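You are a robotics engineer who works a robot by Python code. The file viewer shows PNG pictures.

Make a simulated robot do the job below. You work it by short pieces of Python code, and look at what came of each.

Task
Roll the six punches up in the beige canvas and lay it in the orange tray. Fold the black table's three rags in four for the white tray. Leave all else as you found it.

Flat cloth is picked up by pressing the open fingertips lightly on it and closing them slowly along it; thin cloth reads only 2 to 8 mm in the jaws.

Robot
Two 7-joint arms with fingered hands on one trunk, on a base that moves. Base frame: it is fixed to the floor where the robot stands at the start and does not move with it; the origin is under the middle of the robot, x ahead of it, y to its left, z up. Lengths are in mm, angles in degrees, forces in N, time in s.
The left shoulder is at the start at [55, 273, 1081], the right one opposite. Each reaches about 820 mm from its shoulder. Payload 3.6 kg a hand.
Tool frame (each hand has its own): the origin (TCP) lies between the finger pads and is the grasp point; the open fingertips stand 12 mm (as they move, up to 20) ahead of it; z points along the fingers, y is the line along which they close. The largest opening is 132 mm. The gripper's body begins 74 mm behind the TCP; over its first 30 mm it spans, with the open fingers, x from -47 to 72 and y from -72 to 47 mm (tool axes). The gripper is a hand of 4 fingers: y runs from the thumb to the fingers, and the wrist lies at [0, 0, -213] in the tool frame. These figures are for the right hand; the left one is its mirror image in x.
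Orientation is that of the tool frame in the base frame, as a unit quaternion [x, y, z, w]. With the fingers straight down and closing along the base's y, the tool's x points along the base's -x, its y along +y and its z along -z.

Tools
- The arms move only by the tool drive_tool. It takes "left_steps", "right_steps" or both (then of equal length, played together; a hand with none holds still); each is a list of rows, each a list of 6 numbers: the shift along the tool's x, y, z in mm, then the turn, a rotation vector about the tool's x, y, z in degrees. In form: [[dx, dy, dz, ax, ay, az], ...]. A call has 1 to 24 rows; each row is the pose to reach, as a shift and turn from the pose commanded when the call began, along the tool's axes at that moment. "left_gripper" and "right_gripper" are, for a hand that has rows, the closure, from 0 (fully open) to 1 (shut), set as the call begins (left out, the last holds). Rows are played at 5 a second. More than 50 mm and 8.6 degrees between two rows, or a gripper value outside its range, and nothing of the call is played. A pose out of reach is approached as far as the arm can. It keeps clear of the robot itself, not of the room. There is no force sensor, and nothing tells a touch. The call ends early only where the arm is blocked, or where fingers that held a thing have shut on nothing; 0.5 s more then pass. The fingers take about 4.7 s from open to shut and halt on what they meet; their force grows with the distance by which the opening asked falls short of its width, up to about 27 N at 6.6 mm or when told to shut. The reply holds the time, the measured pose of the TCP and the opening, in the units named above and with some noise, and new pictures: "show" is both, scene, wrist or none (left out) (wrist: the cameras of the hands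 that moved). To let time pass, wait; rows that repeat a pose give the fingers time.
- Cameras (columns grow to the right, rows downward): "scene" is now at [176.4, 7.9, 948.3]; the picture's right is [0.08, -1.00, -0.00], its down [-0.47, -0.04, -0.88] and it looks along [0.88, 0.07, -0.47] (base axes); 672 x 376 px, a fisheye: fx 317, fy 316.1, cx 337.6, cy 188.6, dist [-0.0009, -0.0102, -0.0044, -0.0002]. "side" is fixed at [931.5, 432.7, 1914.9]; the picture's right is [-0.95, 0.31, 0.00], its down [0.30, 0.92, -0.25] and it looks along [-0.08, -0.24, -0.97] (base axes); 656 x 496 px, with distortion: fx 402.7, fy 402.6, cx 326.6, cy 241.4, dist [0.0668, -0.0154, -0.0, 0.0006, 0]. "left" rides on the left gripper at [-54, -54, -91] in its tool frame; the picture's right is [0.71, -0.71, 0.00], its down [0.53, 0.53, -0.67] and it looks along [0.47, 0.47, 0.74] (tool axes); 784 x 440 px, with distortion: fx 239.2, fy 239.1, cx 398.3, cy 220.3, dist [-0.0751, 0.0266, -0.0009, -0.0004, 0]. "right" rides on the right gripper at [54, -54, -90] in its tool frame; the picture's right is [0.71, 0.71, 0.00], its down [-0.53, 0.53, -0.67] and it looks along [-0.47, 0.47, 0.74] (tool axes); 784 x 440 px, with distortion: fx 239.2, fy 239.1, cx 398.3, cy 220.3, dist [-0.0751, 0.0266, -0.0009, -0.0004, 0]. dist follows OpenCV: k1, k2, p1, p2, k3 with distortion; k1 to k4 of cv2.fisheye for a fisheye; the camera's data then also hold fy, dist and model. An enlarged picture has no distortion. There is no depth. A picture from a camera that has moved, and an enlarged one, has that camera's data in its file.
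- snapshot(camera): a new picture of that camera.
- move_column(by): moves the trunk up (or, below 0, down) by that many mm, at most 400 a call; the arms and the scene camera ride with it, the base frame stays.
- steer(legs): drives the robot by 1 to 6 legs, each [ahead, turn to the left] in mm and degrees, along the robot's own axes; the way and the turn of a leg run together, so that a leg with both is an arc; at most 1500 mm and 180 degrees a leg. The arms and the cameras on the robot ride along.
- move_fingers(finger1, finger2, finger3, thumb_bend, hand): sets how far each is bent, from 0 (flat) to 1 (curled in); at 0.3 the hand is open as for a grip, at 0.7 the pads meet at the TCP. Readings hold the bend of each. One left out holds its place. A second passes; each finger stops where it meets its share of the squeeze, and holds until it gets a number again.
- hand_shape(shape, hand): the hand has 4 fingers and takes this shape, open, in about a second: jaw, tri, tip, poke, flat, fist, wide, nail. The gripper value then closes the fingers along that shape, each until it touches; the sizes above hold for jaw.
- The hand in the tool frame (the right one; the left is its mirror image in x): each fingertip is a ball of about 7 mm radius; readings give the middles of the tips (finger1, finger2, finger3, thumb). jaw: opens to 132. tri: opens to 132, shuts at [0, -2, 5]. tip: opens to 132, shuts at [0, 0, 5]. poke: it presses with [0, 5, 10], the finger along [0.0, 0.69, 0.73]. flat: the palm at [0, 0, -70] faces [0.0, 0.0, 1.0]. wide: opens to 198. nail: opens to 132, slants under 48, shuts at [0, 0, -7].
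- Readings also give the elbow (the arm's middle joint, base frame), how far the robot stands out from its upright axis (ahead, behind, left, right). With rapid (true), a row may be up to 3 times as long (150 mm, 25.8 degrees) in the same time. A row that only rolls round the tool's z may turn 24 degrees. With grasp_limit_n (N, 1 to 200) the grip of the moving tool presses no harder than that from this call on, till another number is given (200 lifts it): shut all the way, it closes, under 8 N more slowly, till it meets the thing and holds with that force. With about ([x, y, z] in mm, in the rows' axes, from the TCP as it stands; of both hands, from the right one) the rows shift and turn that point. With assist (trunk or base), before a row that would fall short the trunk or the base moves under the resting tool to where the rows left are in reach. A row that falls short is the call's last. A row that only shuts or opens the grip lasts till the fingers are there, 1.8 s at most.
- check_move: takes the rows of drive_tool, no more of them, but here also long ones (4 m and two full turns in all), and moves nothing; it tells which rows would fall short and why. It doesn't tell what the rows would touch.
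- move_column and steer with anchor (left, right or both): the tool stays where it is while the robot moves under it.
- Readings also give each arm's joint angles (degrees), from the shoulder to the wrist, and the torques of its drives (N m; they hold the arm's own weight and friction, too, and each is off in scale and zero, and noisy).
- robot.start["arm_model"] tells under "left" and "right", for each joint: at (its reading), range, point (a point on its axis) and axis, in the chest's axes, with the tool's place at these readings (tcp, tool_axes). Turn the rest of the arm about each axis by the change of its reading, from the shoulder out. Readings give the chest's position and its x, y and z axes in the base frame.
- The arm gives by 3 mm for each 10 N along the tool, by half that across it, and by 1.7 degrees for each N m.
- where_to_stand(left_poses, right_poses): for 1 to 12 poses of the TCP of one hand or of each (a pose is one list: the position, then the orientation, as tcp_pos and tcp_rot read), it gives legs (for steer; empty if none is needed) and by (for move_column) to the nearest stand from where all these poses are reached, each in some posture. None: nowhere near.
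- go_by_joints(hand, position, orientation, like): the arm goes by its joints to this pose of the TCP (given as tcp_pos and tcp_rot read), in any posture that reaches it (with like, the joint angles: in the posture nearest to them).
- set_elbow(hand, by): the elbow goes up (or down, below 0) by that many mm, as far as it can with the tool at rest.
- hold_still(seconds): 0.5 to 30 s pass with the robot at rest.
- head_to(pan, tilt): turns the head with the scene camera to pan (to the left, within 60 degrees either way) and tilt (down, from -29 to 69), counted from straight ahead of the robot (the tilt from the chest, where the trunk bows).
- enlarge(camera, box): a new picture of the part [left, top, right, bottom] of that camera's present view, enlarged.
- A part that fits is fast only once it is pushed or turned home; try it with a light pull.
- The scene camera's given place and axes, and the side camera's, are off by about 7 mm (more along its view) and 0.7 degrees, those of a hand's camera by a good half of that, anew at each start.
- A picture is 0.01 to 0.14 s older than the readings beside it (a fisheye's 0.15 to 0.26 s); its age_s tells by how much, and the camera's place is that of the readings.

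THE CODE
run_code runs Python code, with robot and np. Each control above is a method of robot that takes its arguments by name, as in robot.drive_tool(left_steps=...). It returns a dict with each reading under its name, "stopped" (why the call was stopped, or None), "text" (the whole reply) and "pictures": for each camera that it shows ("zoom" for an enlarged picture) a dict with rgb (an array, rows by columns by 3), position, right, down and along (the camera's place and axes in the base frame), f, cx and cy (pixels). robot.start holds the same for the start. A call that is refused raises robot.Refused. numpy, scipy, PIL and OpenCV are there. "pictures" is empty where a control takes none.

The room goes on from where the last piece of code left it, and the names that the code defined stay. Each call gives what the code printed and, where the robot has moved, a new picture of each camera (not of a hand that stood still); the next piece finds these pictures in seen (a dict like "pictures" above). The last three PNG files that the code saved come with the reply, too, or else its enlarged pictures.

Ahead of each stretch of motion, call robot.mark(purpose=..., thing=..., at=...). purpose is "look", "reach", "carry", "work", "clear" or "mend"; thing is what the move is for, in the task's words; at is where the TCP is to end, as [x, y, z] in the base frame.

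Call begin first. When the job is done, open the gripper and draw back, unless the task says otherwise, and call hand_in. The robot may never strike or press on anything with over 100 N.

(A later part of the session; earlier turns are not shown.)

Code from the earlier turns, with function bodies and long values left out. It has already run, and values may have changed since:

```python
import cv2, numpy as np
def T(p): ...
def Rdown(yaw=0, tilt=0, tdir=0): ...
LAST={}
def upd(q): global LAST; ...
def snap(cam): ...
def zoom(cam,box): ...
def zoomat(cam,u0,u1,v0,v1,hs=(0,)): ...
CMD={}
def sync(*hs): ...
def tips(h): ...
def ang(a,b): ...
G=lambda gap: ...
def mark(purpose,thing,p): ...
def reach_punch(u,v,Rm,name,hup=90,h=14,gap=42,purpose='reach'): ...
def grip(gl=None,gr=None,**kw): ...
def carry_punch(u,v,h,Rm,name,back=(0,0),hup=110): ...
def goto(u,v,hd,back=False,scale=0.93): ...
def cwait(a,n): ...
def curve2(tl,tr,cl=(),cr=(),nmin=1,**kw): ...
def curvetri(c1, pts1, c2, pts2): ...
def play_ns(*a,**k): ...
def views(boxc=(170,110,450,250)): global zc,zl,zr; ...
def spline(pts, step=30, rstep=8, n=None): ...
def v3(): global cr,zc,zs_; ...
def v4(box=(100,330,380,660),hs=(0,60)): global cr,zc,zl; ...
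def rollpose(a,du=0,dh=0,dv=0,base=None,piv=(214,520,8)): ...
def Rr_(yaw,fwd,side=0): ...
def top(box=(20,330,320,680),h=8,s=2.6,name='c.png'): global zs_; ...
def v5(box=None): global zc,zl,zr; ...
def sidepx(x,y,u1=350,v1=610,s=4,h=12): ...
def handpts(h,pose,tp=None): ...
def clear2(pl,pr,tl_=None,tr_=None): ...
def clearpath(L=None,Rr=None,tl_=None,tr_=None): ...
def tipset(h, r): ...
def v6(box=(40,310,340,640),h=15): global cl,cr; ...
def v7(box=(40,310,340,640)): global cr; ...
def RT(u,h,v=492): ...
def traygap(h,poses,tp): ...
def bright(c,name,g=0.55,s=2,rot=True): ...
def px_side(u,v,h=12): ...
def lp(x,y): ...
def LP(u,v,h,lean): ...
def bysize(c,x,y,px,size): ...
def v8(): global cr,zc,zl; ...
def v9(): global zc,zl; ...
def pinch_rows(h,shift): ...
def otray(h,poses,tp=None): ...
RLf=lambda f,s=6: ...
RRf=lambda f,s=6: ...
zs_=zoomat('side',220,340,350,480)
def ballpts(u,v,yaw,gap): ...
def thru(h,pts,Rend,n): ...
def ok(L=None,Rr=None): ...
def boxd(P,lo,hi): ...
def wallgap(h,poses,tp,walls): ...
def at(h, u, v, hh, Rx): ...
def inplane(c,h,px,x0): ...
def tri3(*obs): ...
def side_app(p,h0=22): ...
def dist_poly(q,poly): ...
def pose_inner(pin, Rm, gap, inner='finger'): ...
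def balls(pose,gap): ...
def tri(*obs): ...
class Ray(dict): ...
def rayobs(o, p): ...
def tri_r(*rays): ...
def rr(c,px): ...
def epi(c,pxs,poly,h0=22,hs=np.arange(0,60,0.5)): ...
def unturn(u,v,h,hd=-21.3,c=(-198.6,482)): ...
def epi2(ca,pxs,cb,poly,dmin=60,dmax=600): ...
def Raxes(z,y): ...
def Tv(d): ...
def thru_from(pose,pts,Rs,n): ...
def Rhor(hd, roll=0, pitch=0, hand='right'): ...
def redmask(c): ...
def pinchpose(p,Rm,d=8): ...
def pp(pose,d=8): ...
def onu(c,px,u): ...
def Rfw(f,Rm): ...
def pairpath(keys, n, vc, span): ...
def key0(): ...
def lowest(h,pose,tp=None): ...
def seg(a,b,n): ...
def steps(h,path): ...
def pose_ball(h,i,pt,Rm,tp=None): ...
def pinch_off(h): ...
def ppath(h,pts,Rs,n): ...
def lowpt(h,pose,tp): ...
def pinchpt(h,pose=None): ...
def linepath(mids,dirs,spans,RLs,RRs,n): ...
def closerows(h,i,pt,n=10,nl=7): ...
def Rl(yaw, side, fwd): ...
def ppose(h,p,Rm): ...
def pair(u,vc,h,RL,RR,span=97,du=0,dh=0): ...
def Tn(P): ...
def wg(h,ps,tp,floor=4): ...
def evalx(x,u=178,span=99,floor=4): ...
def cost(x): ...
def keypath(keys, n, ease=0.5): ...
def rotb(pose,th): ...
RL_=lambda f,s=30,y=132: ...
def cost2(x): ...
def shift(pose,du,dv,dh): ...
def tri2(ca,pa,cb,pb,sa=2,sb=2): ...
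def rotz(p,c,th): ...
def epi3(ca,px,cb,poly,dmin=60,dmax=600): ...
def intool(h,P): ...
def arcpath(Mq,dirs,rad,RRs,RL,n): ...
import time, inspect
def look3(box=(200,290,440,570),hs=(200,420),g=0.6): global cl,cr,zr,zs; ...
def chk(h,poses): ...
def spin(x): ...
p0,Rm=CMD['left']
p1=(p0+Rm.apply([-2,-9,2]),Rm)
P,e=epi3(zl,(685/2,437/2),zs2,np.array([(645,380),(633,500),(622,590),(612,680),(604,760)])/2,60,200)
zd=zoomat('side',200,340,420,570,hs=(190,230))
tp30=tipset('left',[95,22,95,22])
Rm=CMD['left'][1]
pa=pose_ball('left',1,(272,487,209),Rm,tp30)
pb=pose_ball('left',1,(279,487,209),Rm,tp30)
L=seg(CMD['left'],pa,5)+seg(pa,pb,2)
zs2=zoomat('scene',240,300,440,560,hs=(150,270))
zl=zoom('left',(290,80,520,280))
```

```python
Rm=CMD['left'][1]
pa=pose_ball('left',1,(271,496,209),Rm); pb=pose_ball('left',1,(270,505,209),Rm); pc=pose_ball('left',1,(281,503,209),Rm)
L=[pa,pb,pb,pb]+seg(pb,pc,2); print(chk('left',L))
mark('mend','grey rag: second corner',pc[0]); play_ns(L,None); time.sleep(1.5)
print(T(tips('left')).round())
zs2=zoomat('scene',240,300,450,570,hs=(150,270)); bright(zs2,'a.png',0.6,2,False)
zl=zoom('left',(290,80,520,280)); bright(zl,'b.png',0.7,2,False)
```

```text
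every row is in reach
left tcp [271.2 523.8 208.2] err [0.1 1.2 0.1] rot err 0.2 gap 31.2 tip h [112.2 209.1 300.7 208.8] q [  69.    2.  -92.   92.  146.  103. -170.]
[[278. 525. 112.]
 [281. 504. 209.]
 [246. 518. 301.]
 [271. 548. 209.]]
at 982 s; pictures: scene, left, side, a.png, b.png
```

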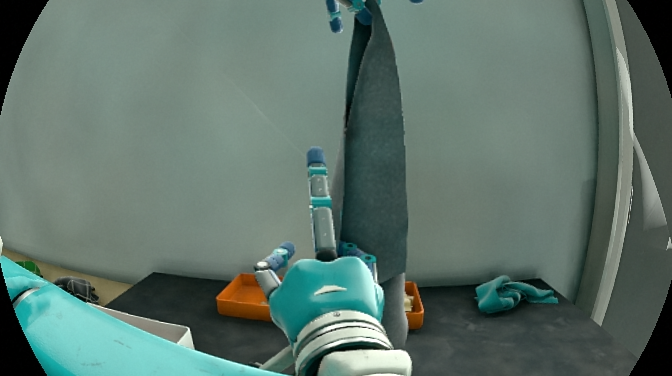

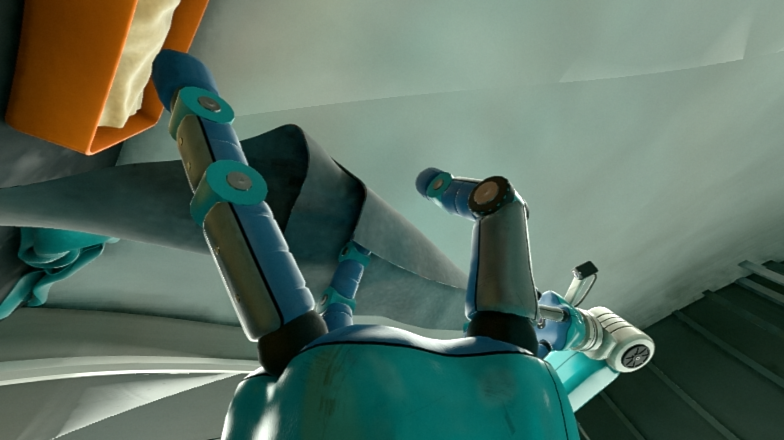

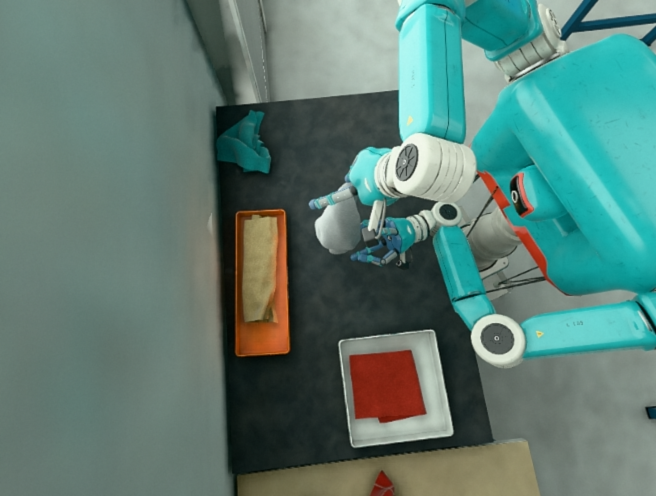

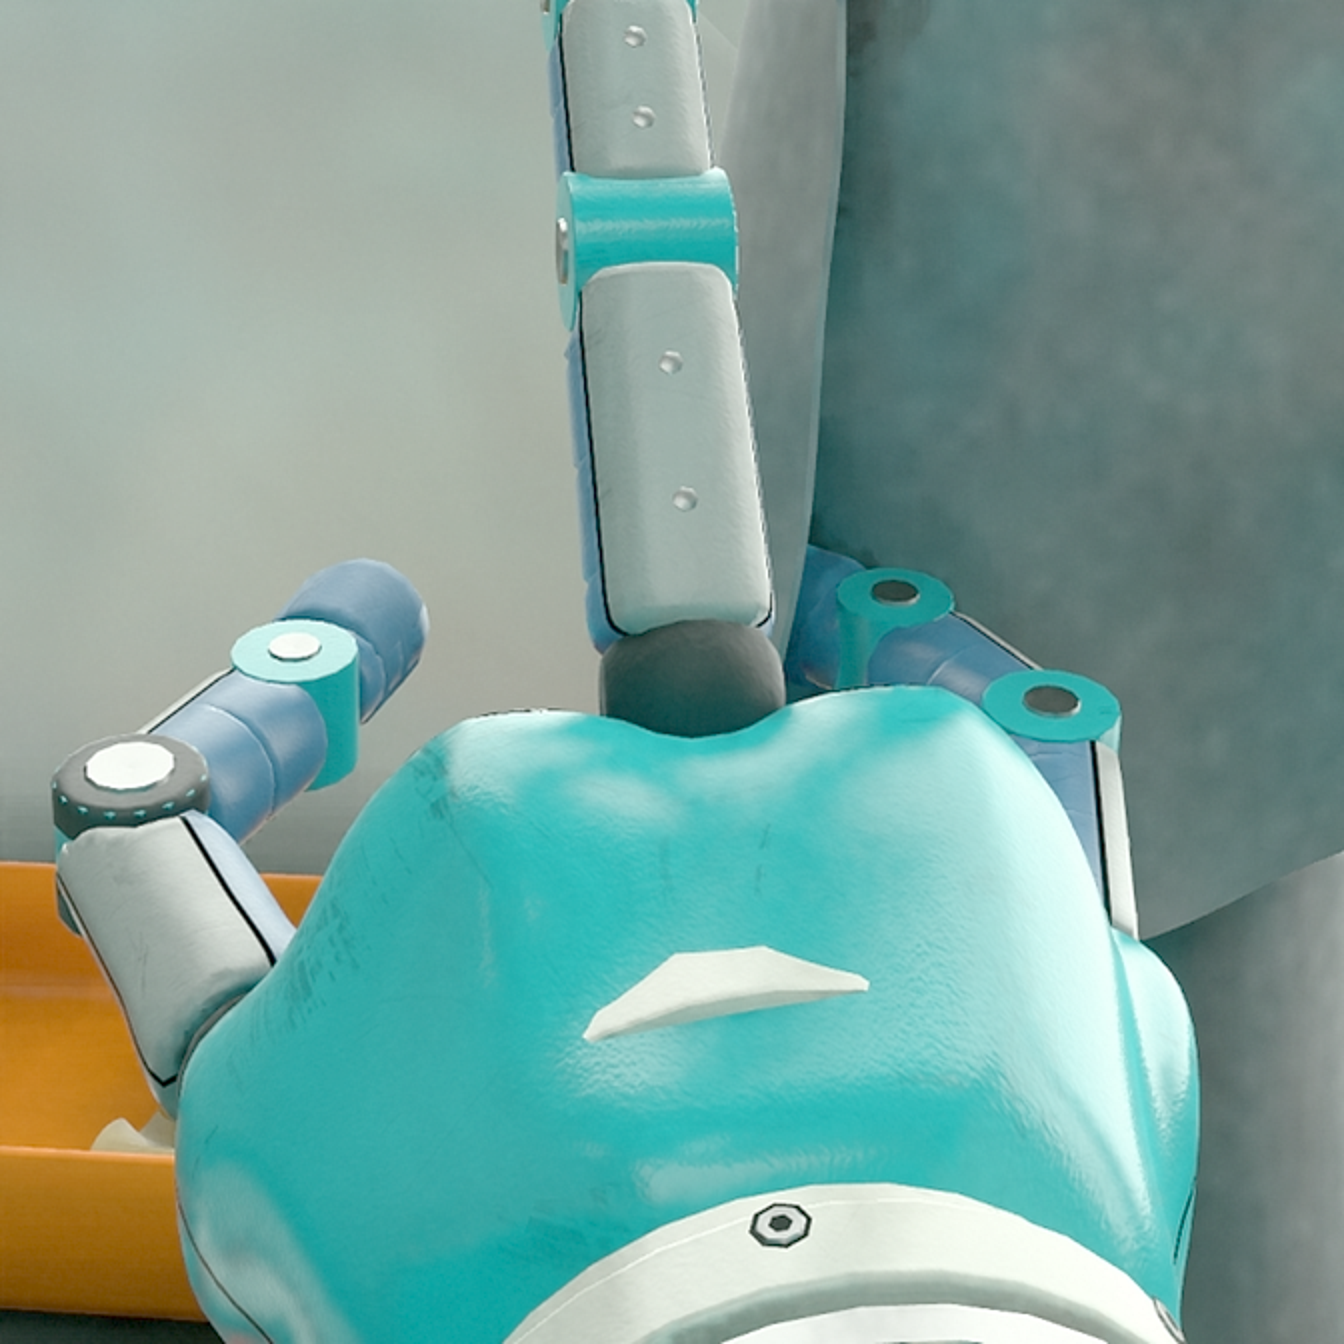

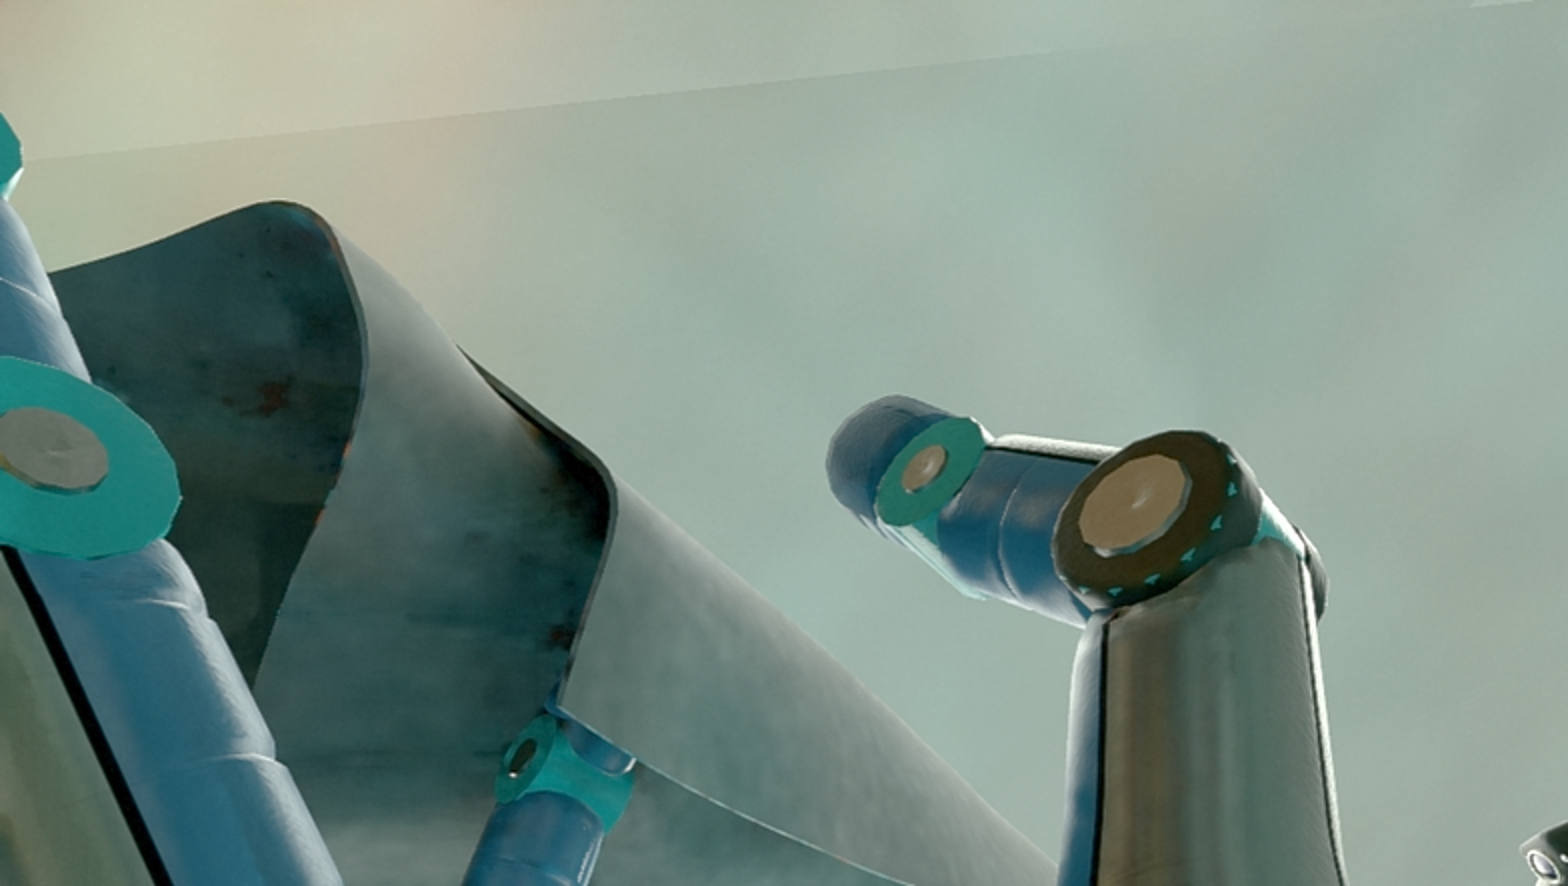

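```python
p0,Rm=CMD['left']; p1=(p0+Rm.apply([0,15,-2]),Rm)
L=seg(CMD['left'],p1,5)+[p1]*3
mark('reach','grey rag: second corner',p1[0]); play_ns(L,None,gl=1); time.sleep(0.5)
print(pinchpt('left'),pinchpt('right'),np.linalg.norm(pinchpt('left')-pinchpt('right')),LAST['left_fingertips'])
zs2=zoomat('scene',240,300,450,570,hs=(150,270)); bright(zs2,'a.png',0.6,2,False)
zl=zoom('left',(290,80,520,280)); bright(zl,'b.png',0.7,2,False)
```

```text
left tcp [273.3 508.2 207.6] err [ 0.4  0.6 -0.1] rot err 0.2 gap 0.0 tip h [116.5 210.5 296.6 209.4] q [  69.   -1.  -92.   89.  146.  103. -170.]
[280.2 510.7 210. ] [298.1 472.2 446.6] 240.34437678872314 [[-91.5, -0.7, -5.5], [1.3, 3.2, 9.3], [91.2, 0.0, -4.9], [0.6, -5.7, 6.9]]
at 984 s; pictures: scene, left, side, a.png, b.png
```

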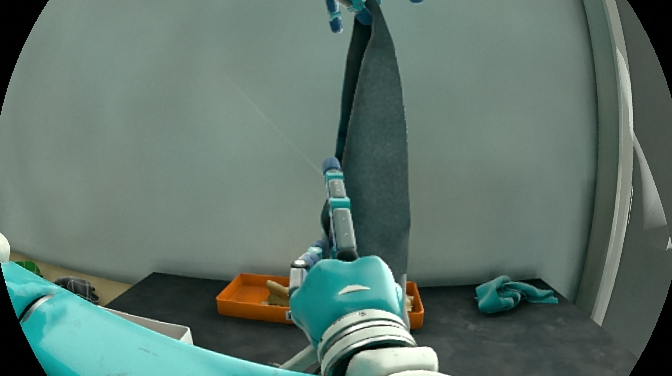

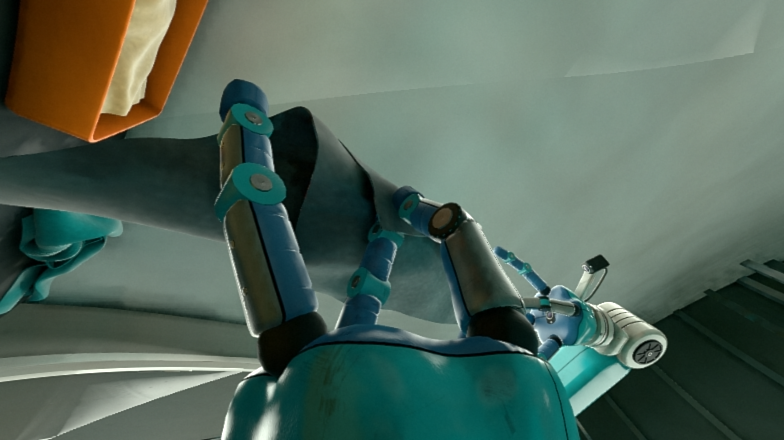

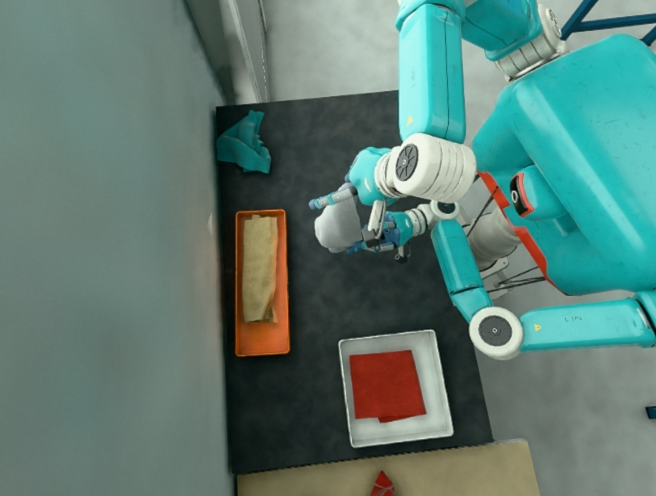

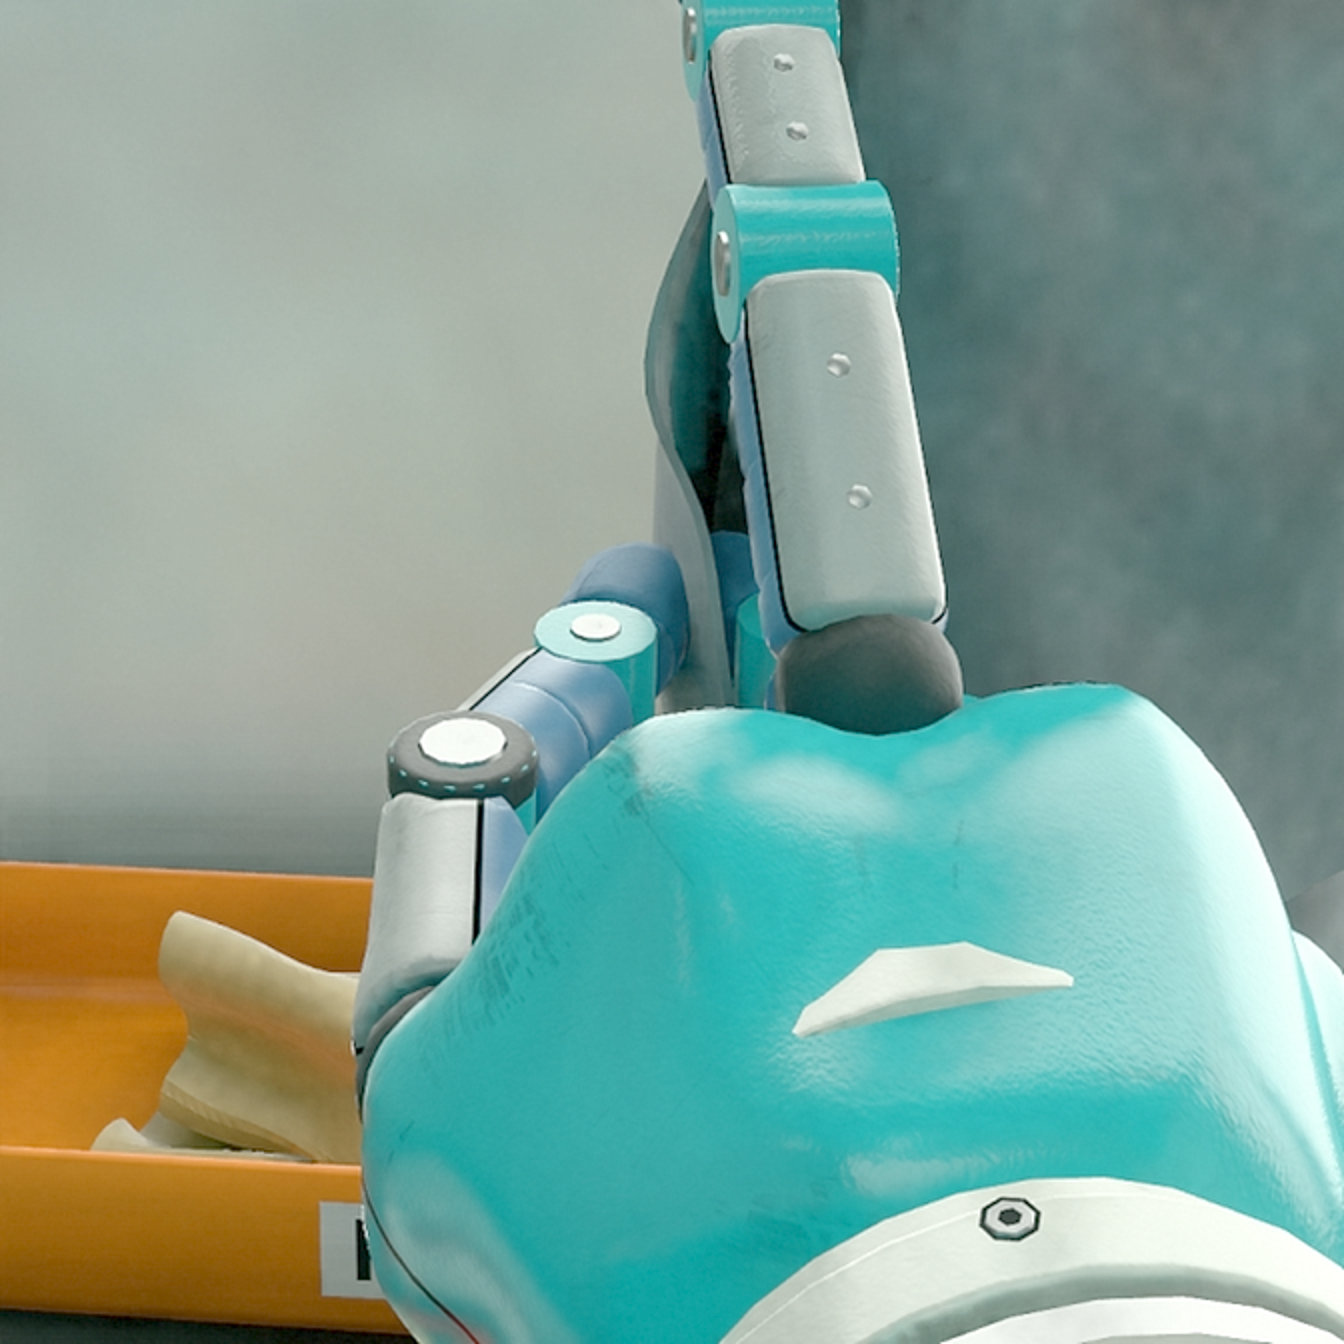

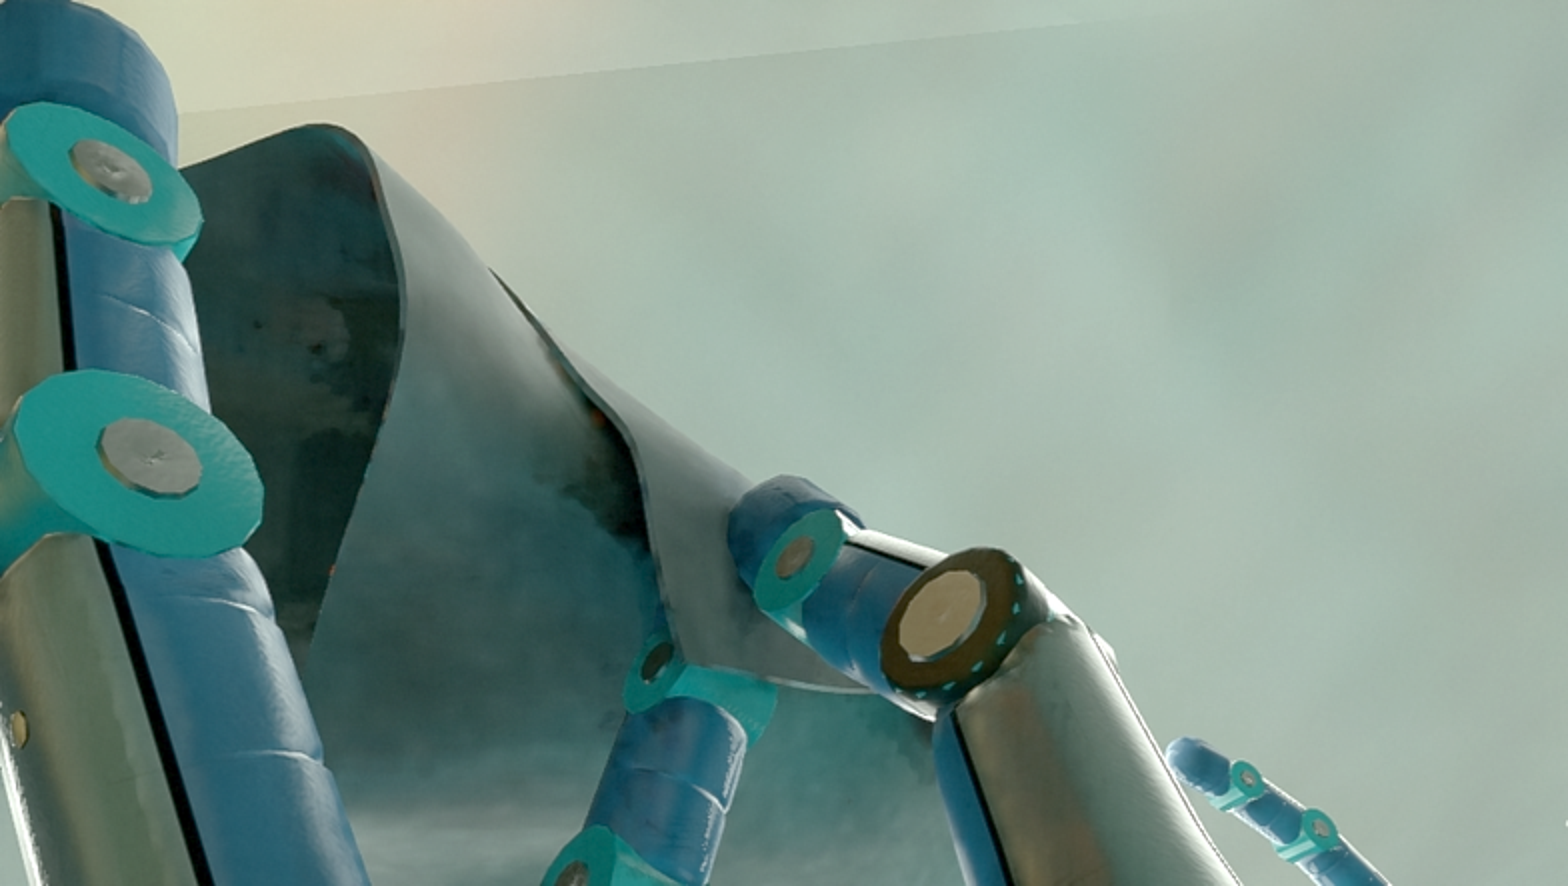

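```python
RLd=Rl(90,-14,8); RRd=Rl(-90,18,8)
def lvl(n=24,u=205,vc=455,h=335):
    return linepath([(285,525,350),(262,505,368),(u,vc,h)],[(-0.2,0.55,-0.8),(-0.05,0.92,-0.38),(0,1,0)],[236,240,245],
       [Rhor(-35,0,8,'left'),Rdown(105,48,-70),RLd],[Rdown(-135,22,-5),Rdown(-112,20,45),RRd],n)
L,Rr=lvl(); print(steps('left',L),steps('right',Rr),clearpath(L,Rr)); print(ok(L,Rr)[:600])
print([(pinchpt('left',a).round().tolist(),pinchpt('right',b).round().tolist()) for a,b in zip(L[::4],Rr[::4])])
```

```text
(np.float64(16.9), np.float64(10.4)) (np.float64(19.6), np.float64(5.5)) [137, 135, 132, 131, 130, 130, 133, 134, 137, 125, 113, 103, 98, 94, 91, 88, 86, 83, 81, 79, 78, 77, 75, 75]
every row is in reach
left fingertips at the last pose, as now bent (base frame): [[756.0, 410.0, 1168.0], [735.0, 332.0, 1180.0], [719.0, 257.0, 1207.0], [743.0, 331.0, 1183.0]]
right fingertips at the last pose, as now bent (base frame): [[700.0, 161.0, 1208.0], [692.0, 91.0, 1181.0], [676.0, 19.0, 1162.0], [685.0, 92.0, 1182.0]]

[([278.0, 520.0, 213.0], [301.0, 473.0, 447.0]), ([266.0, 566.0, 235.0], [311.0, 471.0, 448.0]), ([259.0, 607.0, 277.0], [299.0, 438.0, 439.0]), ([254.0, 614.0, 331.0], [260.0, 386.0, 406.0]), ([238.0, 600.0, 348.0], [232.0, 359.0, 375.0]), ([218.0, 585.0, 342.0], [214.0, 341.0, 349.0])]
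at 984 s; pictures: scene, side
```

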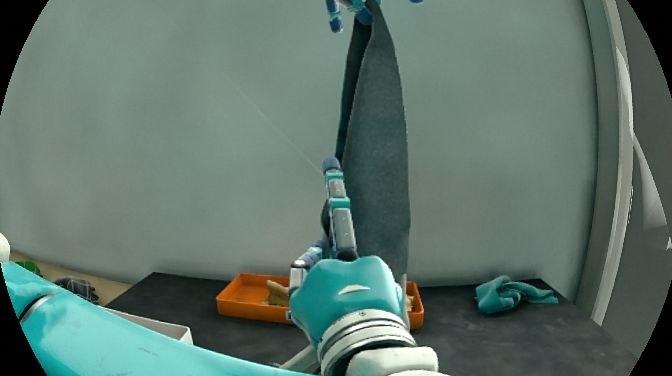

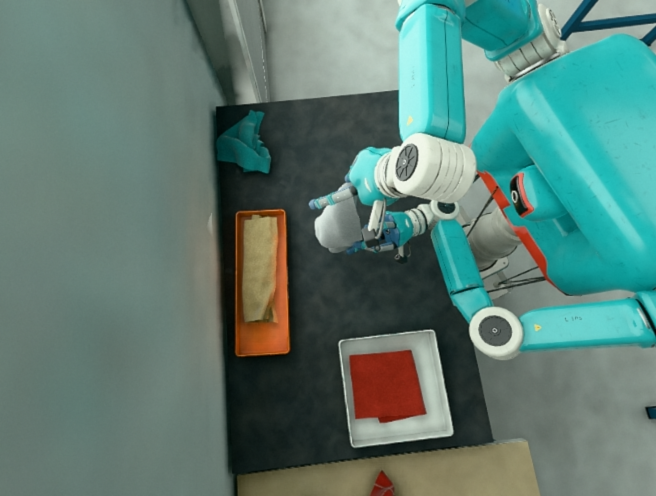

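```python
L,Rr=lvl(30); print(steps('left',L),steps('right',Rr))
mark('carry','grey rag: spread it by two corners',Rr[-1][0]); play_ns(L,Rr); time.sleep(2.0)
upd(robot.head_to(pan=-24,tilt=28)); sync('left','right')
zs=snap('scene'); bright(zs,'a.png',0.7,2,False)
cl=snap('left'); bright(cl,'b.png',0.7,2,False)
zd=zoomat('side',120,330,280,640,hs=(50,330)); bright(zd,'c.png',0.8,2,False)
print(pinchpt('left'),pinchpt('right'))
```

```text
(np.float64(13.5), np.float64(8.3)) (np.float64(15.6), np.float64(4.4))
left tcp [202.9 580.2 342.9] err [ 0.2 -0.2  0.5] rot err 0.2 gap 0.0 tip h [320.7 334.6 357.3 336.9] q [ 124.   39.  -95.   92.  129.  -64. -131.]
right tcp [204.7 331.  342.7] err [ 0.3  1.2 -0.3] rot err 0.4 gap 0.0 tip h [360.8 333.6 316.4 336.4] q [111.  94. -81. 135. 117. -73.  84.]
[205.9 578.8 336.1] [205.8 333.2 335.1]
at 994 s; pictures: scene, right, left, side, a.png, b.png, c.png
```

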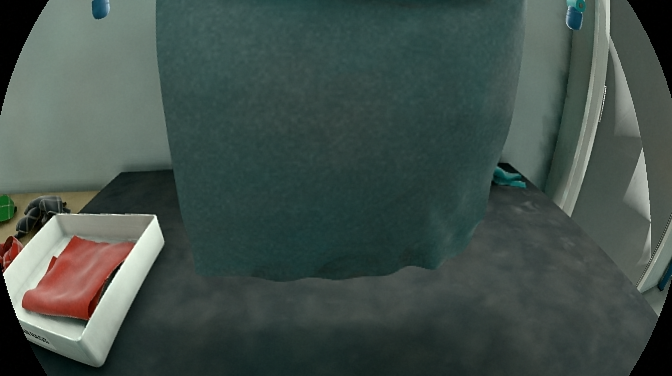

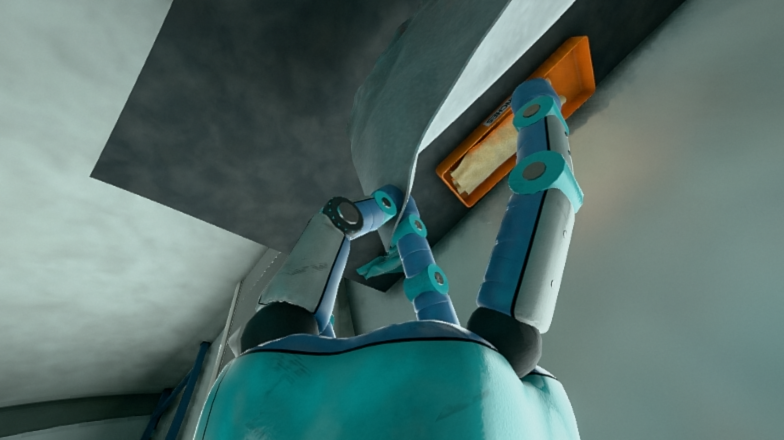

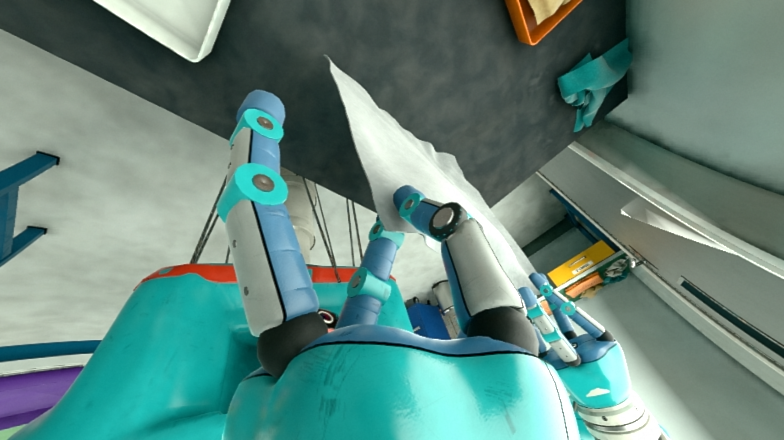

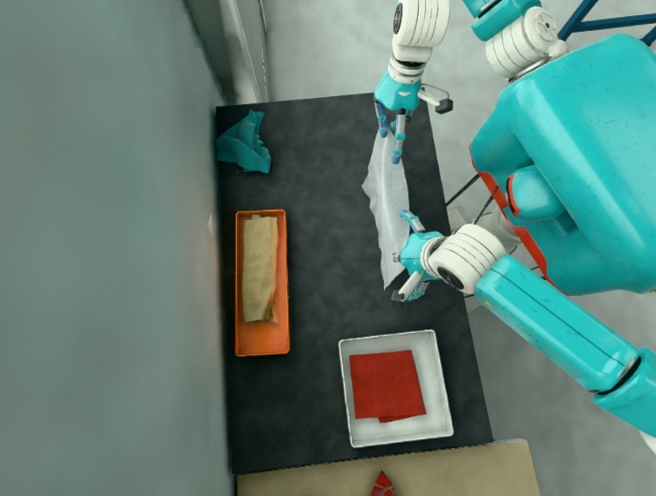

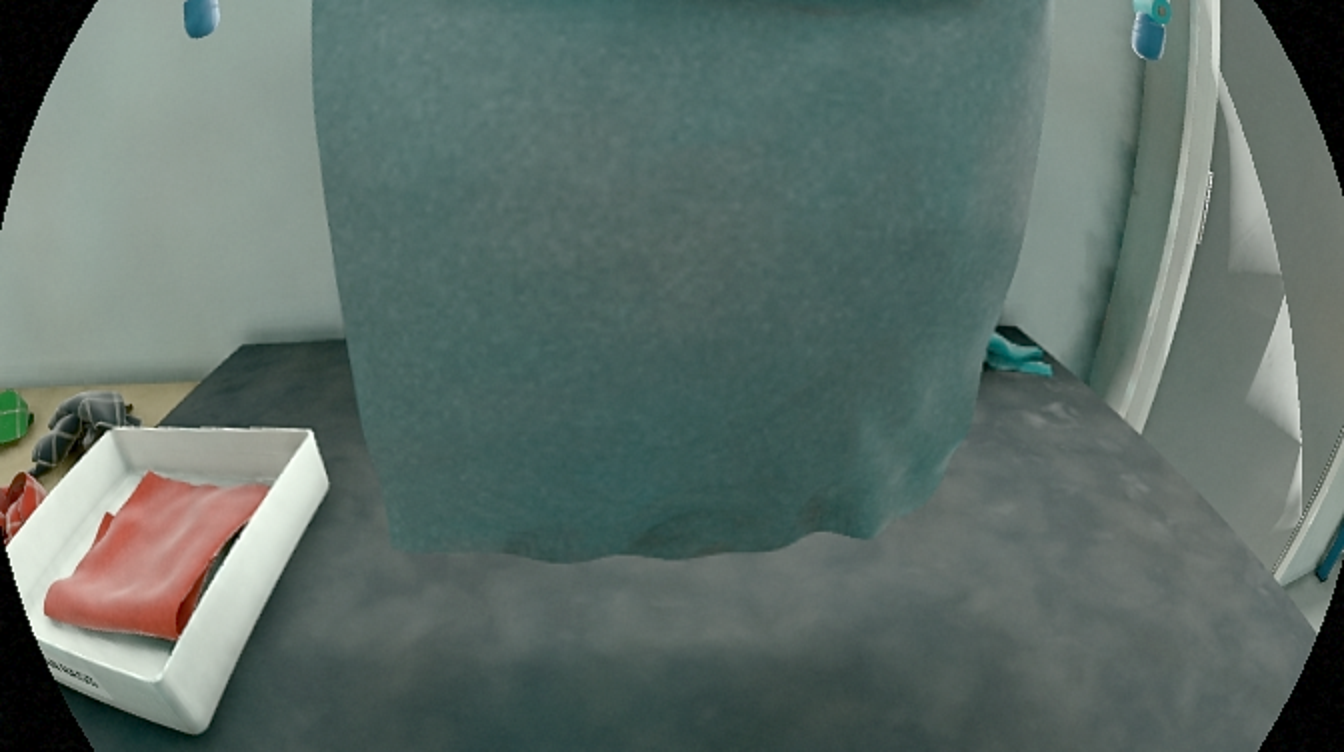

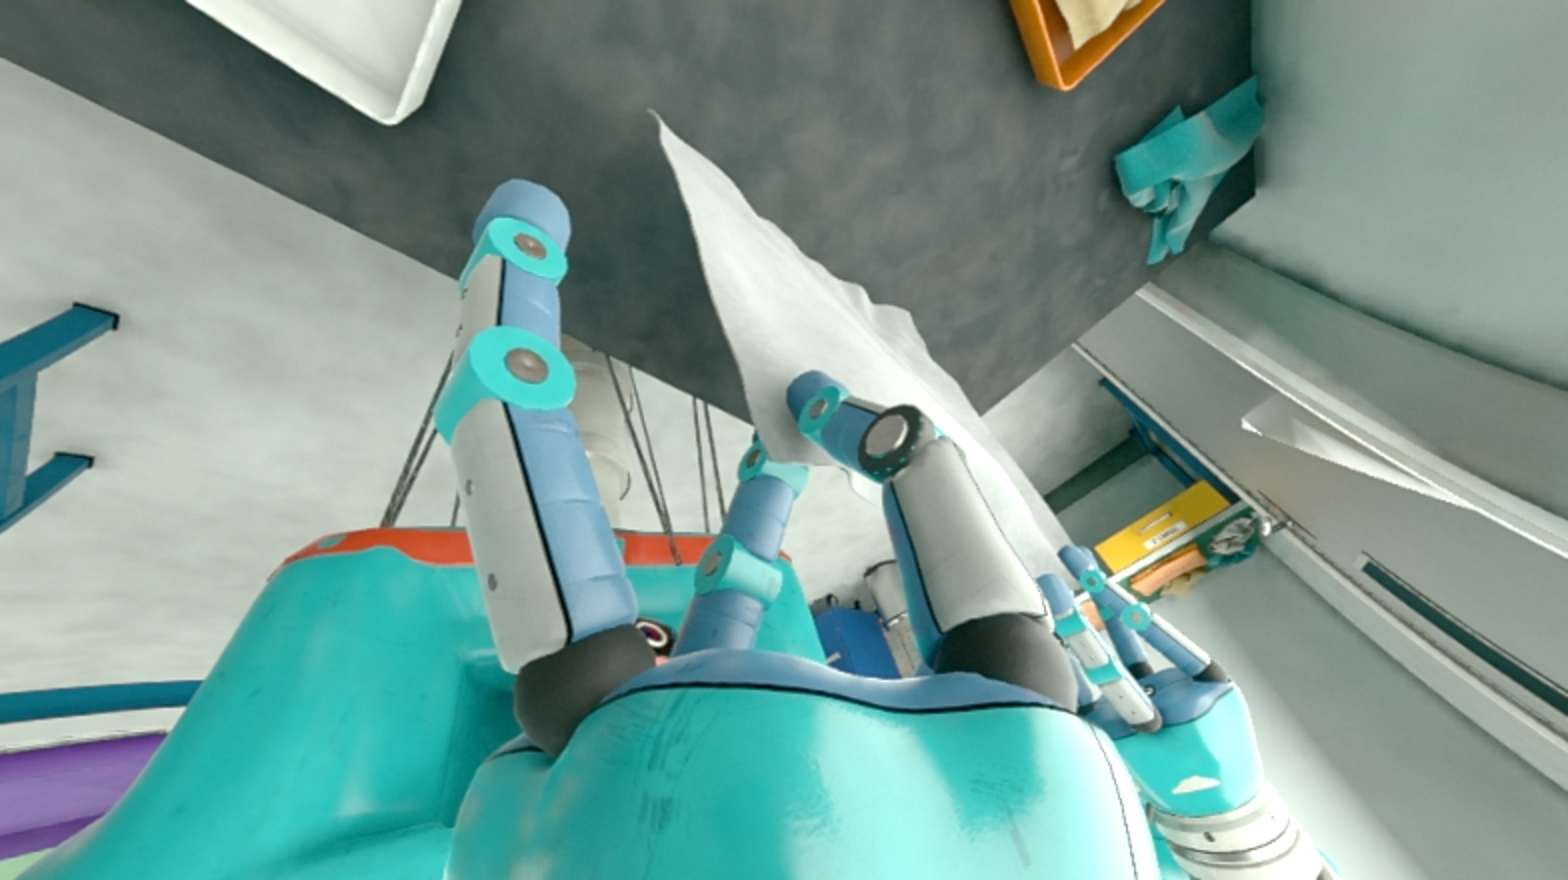

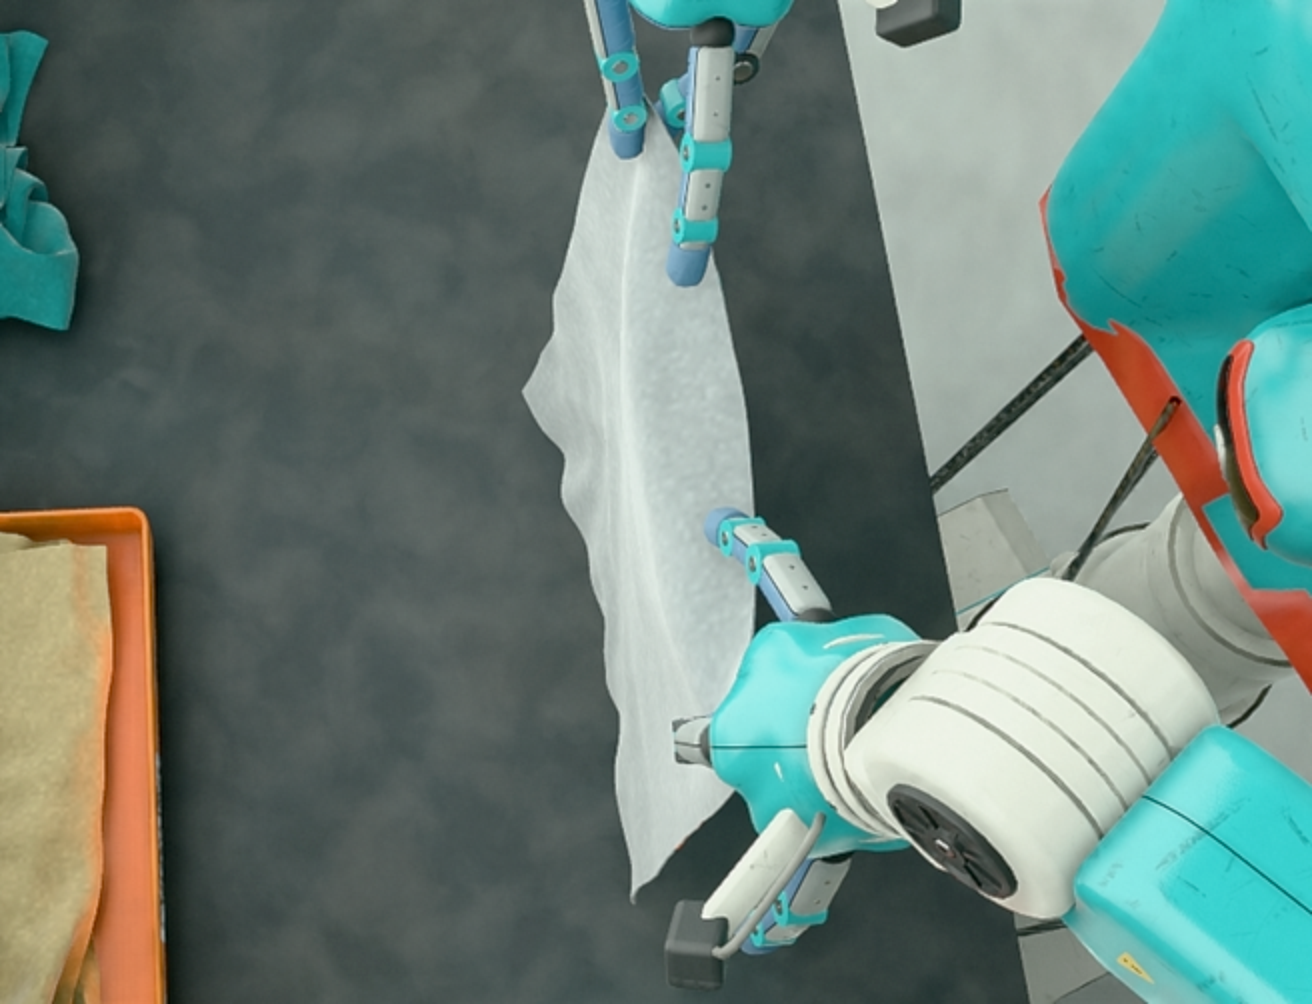

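```python
print('K3',tri2(zs,(397,548),zd,(633,903)),tri2(zs,(397,548),cl,(650,108)))
hemh=np.array([(397,548),(480,550),(555,563),(620,555),(680,560),(770,550),(820,532),(873,540),(890,522),(935,500)])/2
epi2(zd,np.array([(616,780),(605,650),(590,560),(562,490),(562,455),(523,392)])/2,zs,hemh,700,1100)
print('K2',tri2(zs,(935,500),zd,(523,392)))
```

```text
K3 (array([208.4, 607.6,  55. ]), [1.8, 1.8]) (array([204.7, 604.9,  58.6]), [1.3, 1.3])
[308. 390.] 0.1 [207.1 545.   54.2]
[302.5 325. ] 0.2 [203.4 475.7  55.3]
[295. 280.] 0.1 [204.4 425.6  54.4]
[281. 245.] 0.1 [214.1 385.2  54.9]
[281.  227.5] 0.1 [210.9 364.2  51.4]
[261.5 196. ] 0.2 [227.8 327.3  55. ]
K2 (array([226.9, 323.8,  59.3]), [4.9, 4.9])
at 994 s; pictures: none, as the robot has not moved
```

```python
S=250
def K_(u,h,fl,fr,sl=-12,sr=16,vc=458,s=S,du=0): return (u,vc,h,s,du,Rl(90,sl,fl),Rl(-90,sr,fr))
k1=[K_(285,325,12,8),K_(325,302,15,8),K_(316,276,15,6),K_(285,245,12,2),K_(232,195,4,-6),K_(176,140,-8,-16)]
k2=[K_(205,130,-10,-18),K_(250,108,-8,-18),K_(290,70,-2,-18,-8,12),K_(312,34,4,-18,-6,8)]
L,Rr=keypath(k1+k2,24); print(ok(L,Rr)[:500]); print(clearpath(L,Rr))
L,Rr=keypath(k1,20,ease=0.5); print(steps('left',L),steps('right',Rr))
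```

```text
every row is in reach
left fingertips at the last pose, as now bent (base frame): [[859.0, 389.0, 876.0], [842.0, 316.0, 879.0], [828.0, 242.0, 891.0], [849.0, 314.0, 881.0]]
right fingertips at the last pose, as now bent (base frame): [[814.0, 142.0, 895.0], [797.0, 70.0, 879.0], [777.0, -3.0, 874.0], [792.0, 71.0, 883.0]]

[86, 87, 88, 88, 88, 88, 88, 88, 88, 88, 88, 88, 88, 88, 88, 88, 88, 88, 88, 87, 86, 85, 85, 84]
(np.float64(22.0), np.float64(2.8)) (np.float64(22.1), np.float64(2.4))
at 994 s; pictures: scene, side
```

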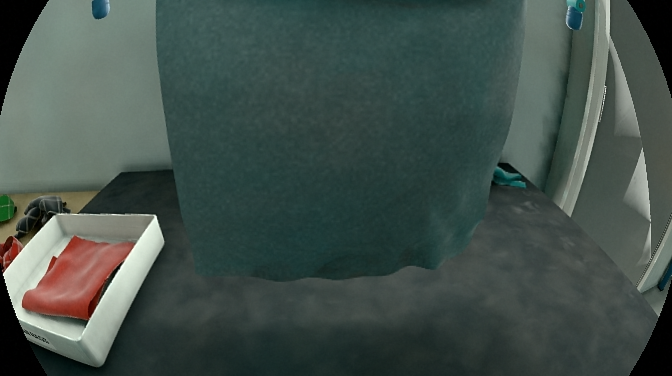

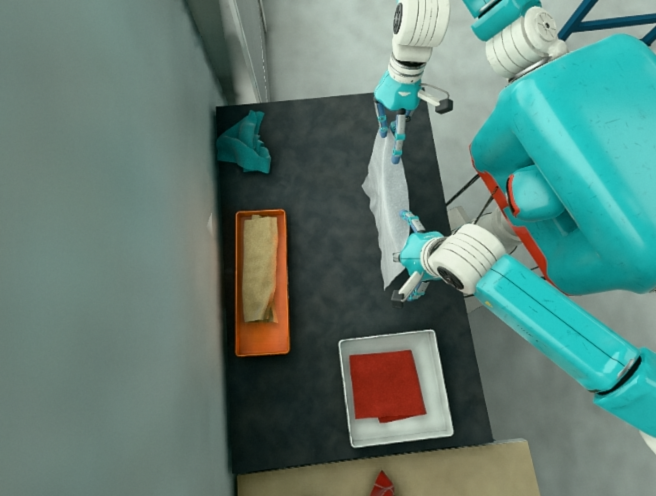

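```python
L,Rr=keypath(k1,22,ease=0.5)
mark('work','grey rag: fold in half',Rr[-1][0]); play_ns(L,Rr); time.sleep(1.0)
top((100,420,270,660),4,3.0,'a.png')
zd=zs_; bright(zd,'c.png',0.8,2,False)
cr=snap('right'); bright(cr,'b.png',0.7,2,False)
```

```text
left tcp [175.  585.2 147.6] err [-0.2  1.  -0.1] rot err 0.4 gap 0.0 tip h [128.1 139.9 159.1 139.8] q [ 107.   27. -104.   91.  126.  -58. -131.]
right tcp [178.2 332.3 147.7] err [0.  1.4 0.2] rot err 0.4 gap 0.0 tip h [163.6 138.1 123.6 144. ] q [ 86.  83. -96. 131. 110. -54.  76.]
at 999 s; pictures: scene, right, left, side, a.png, c.png, b.png
```

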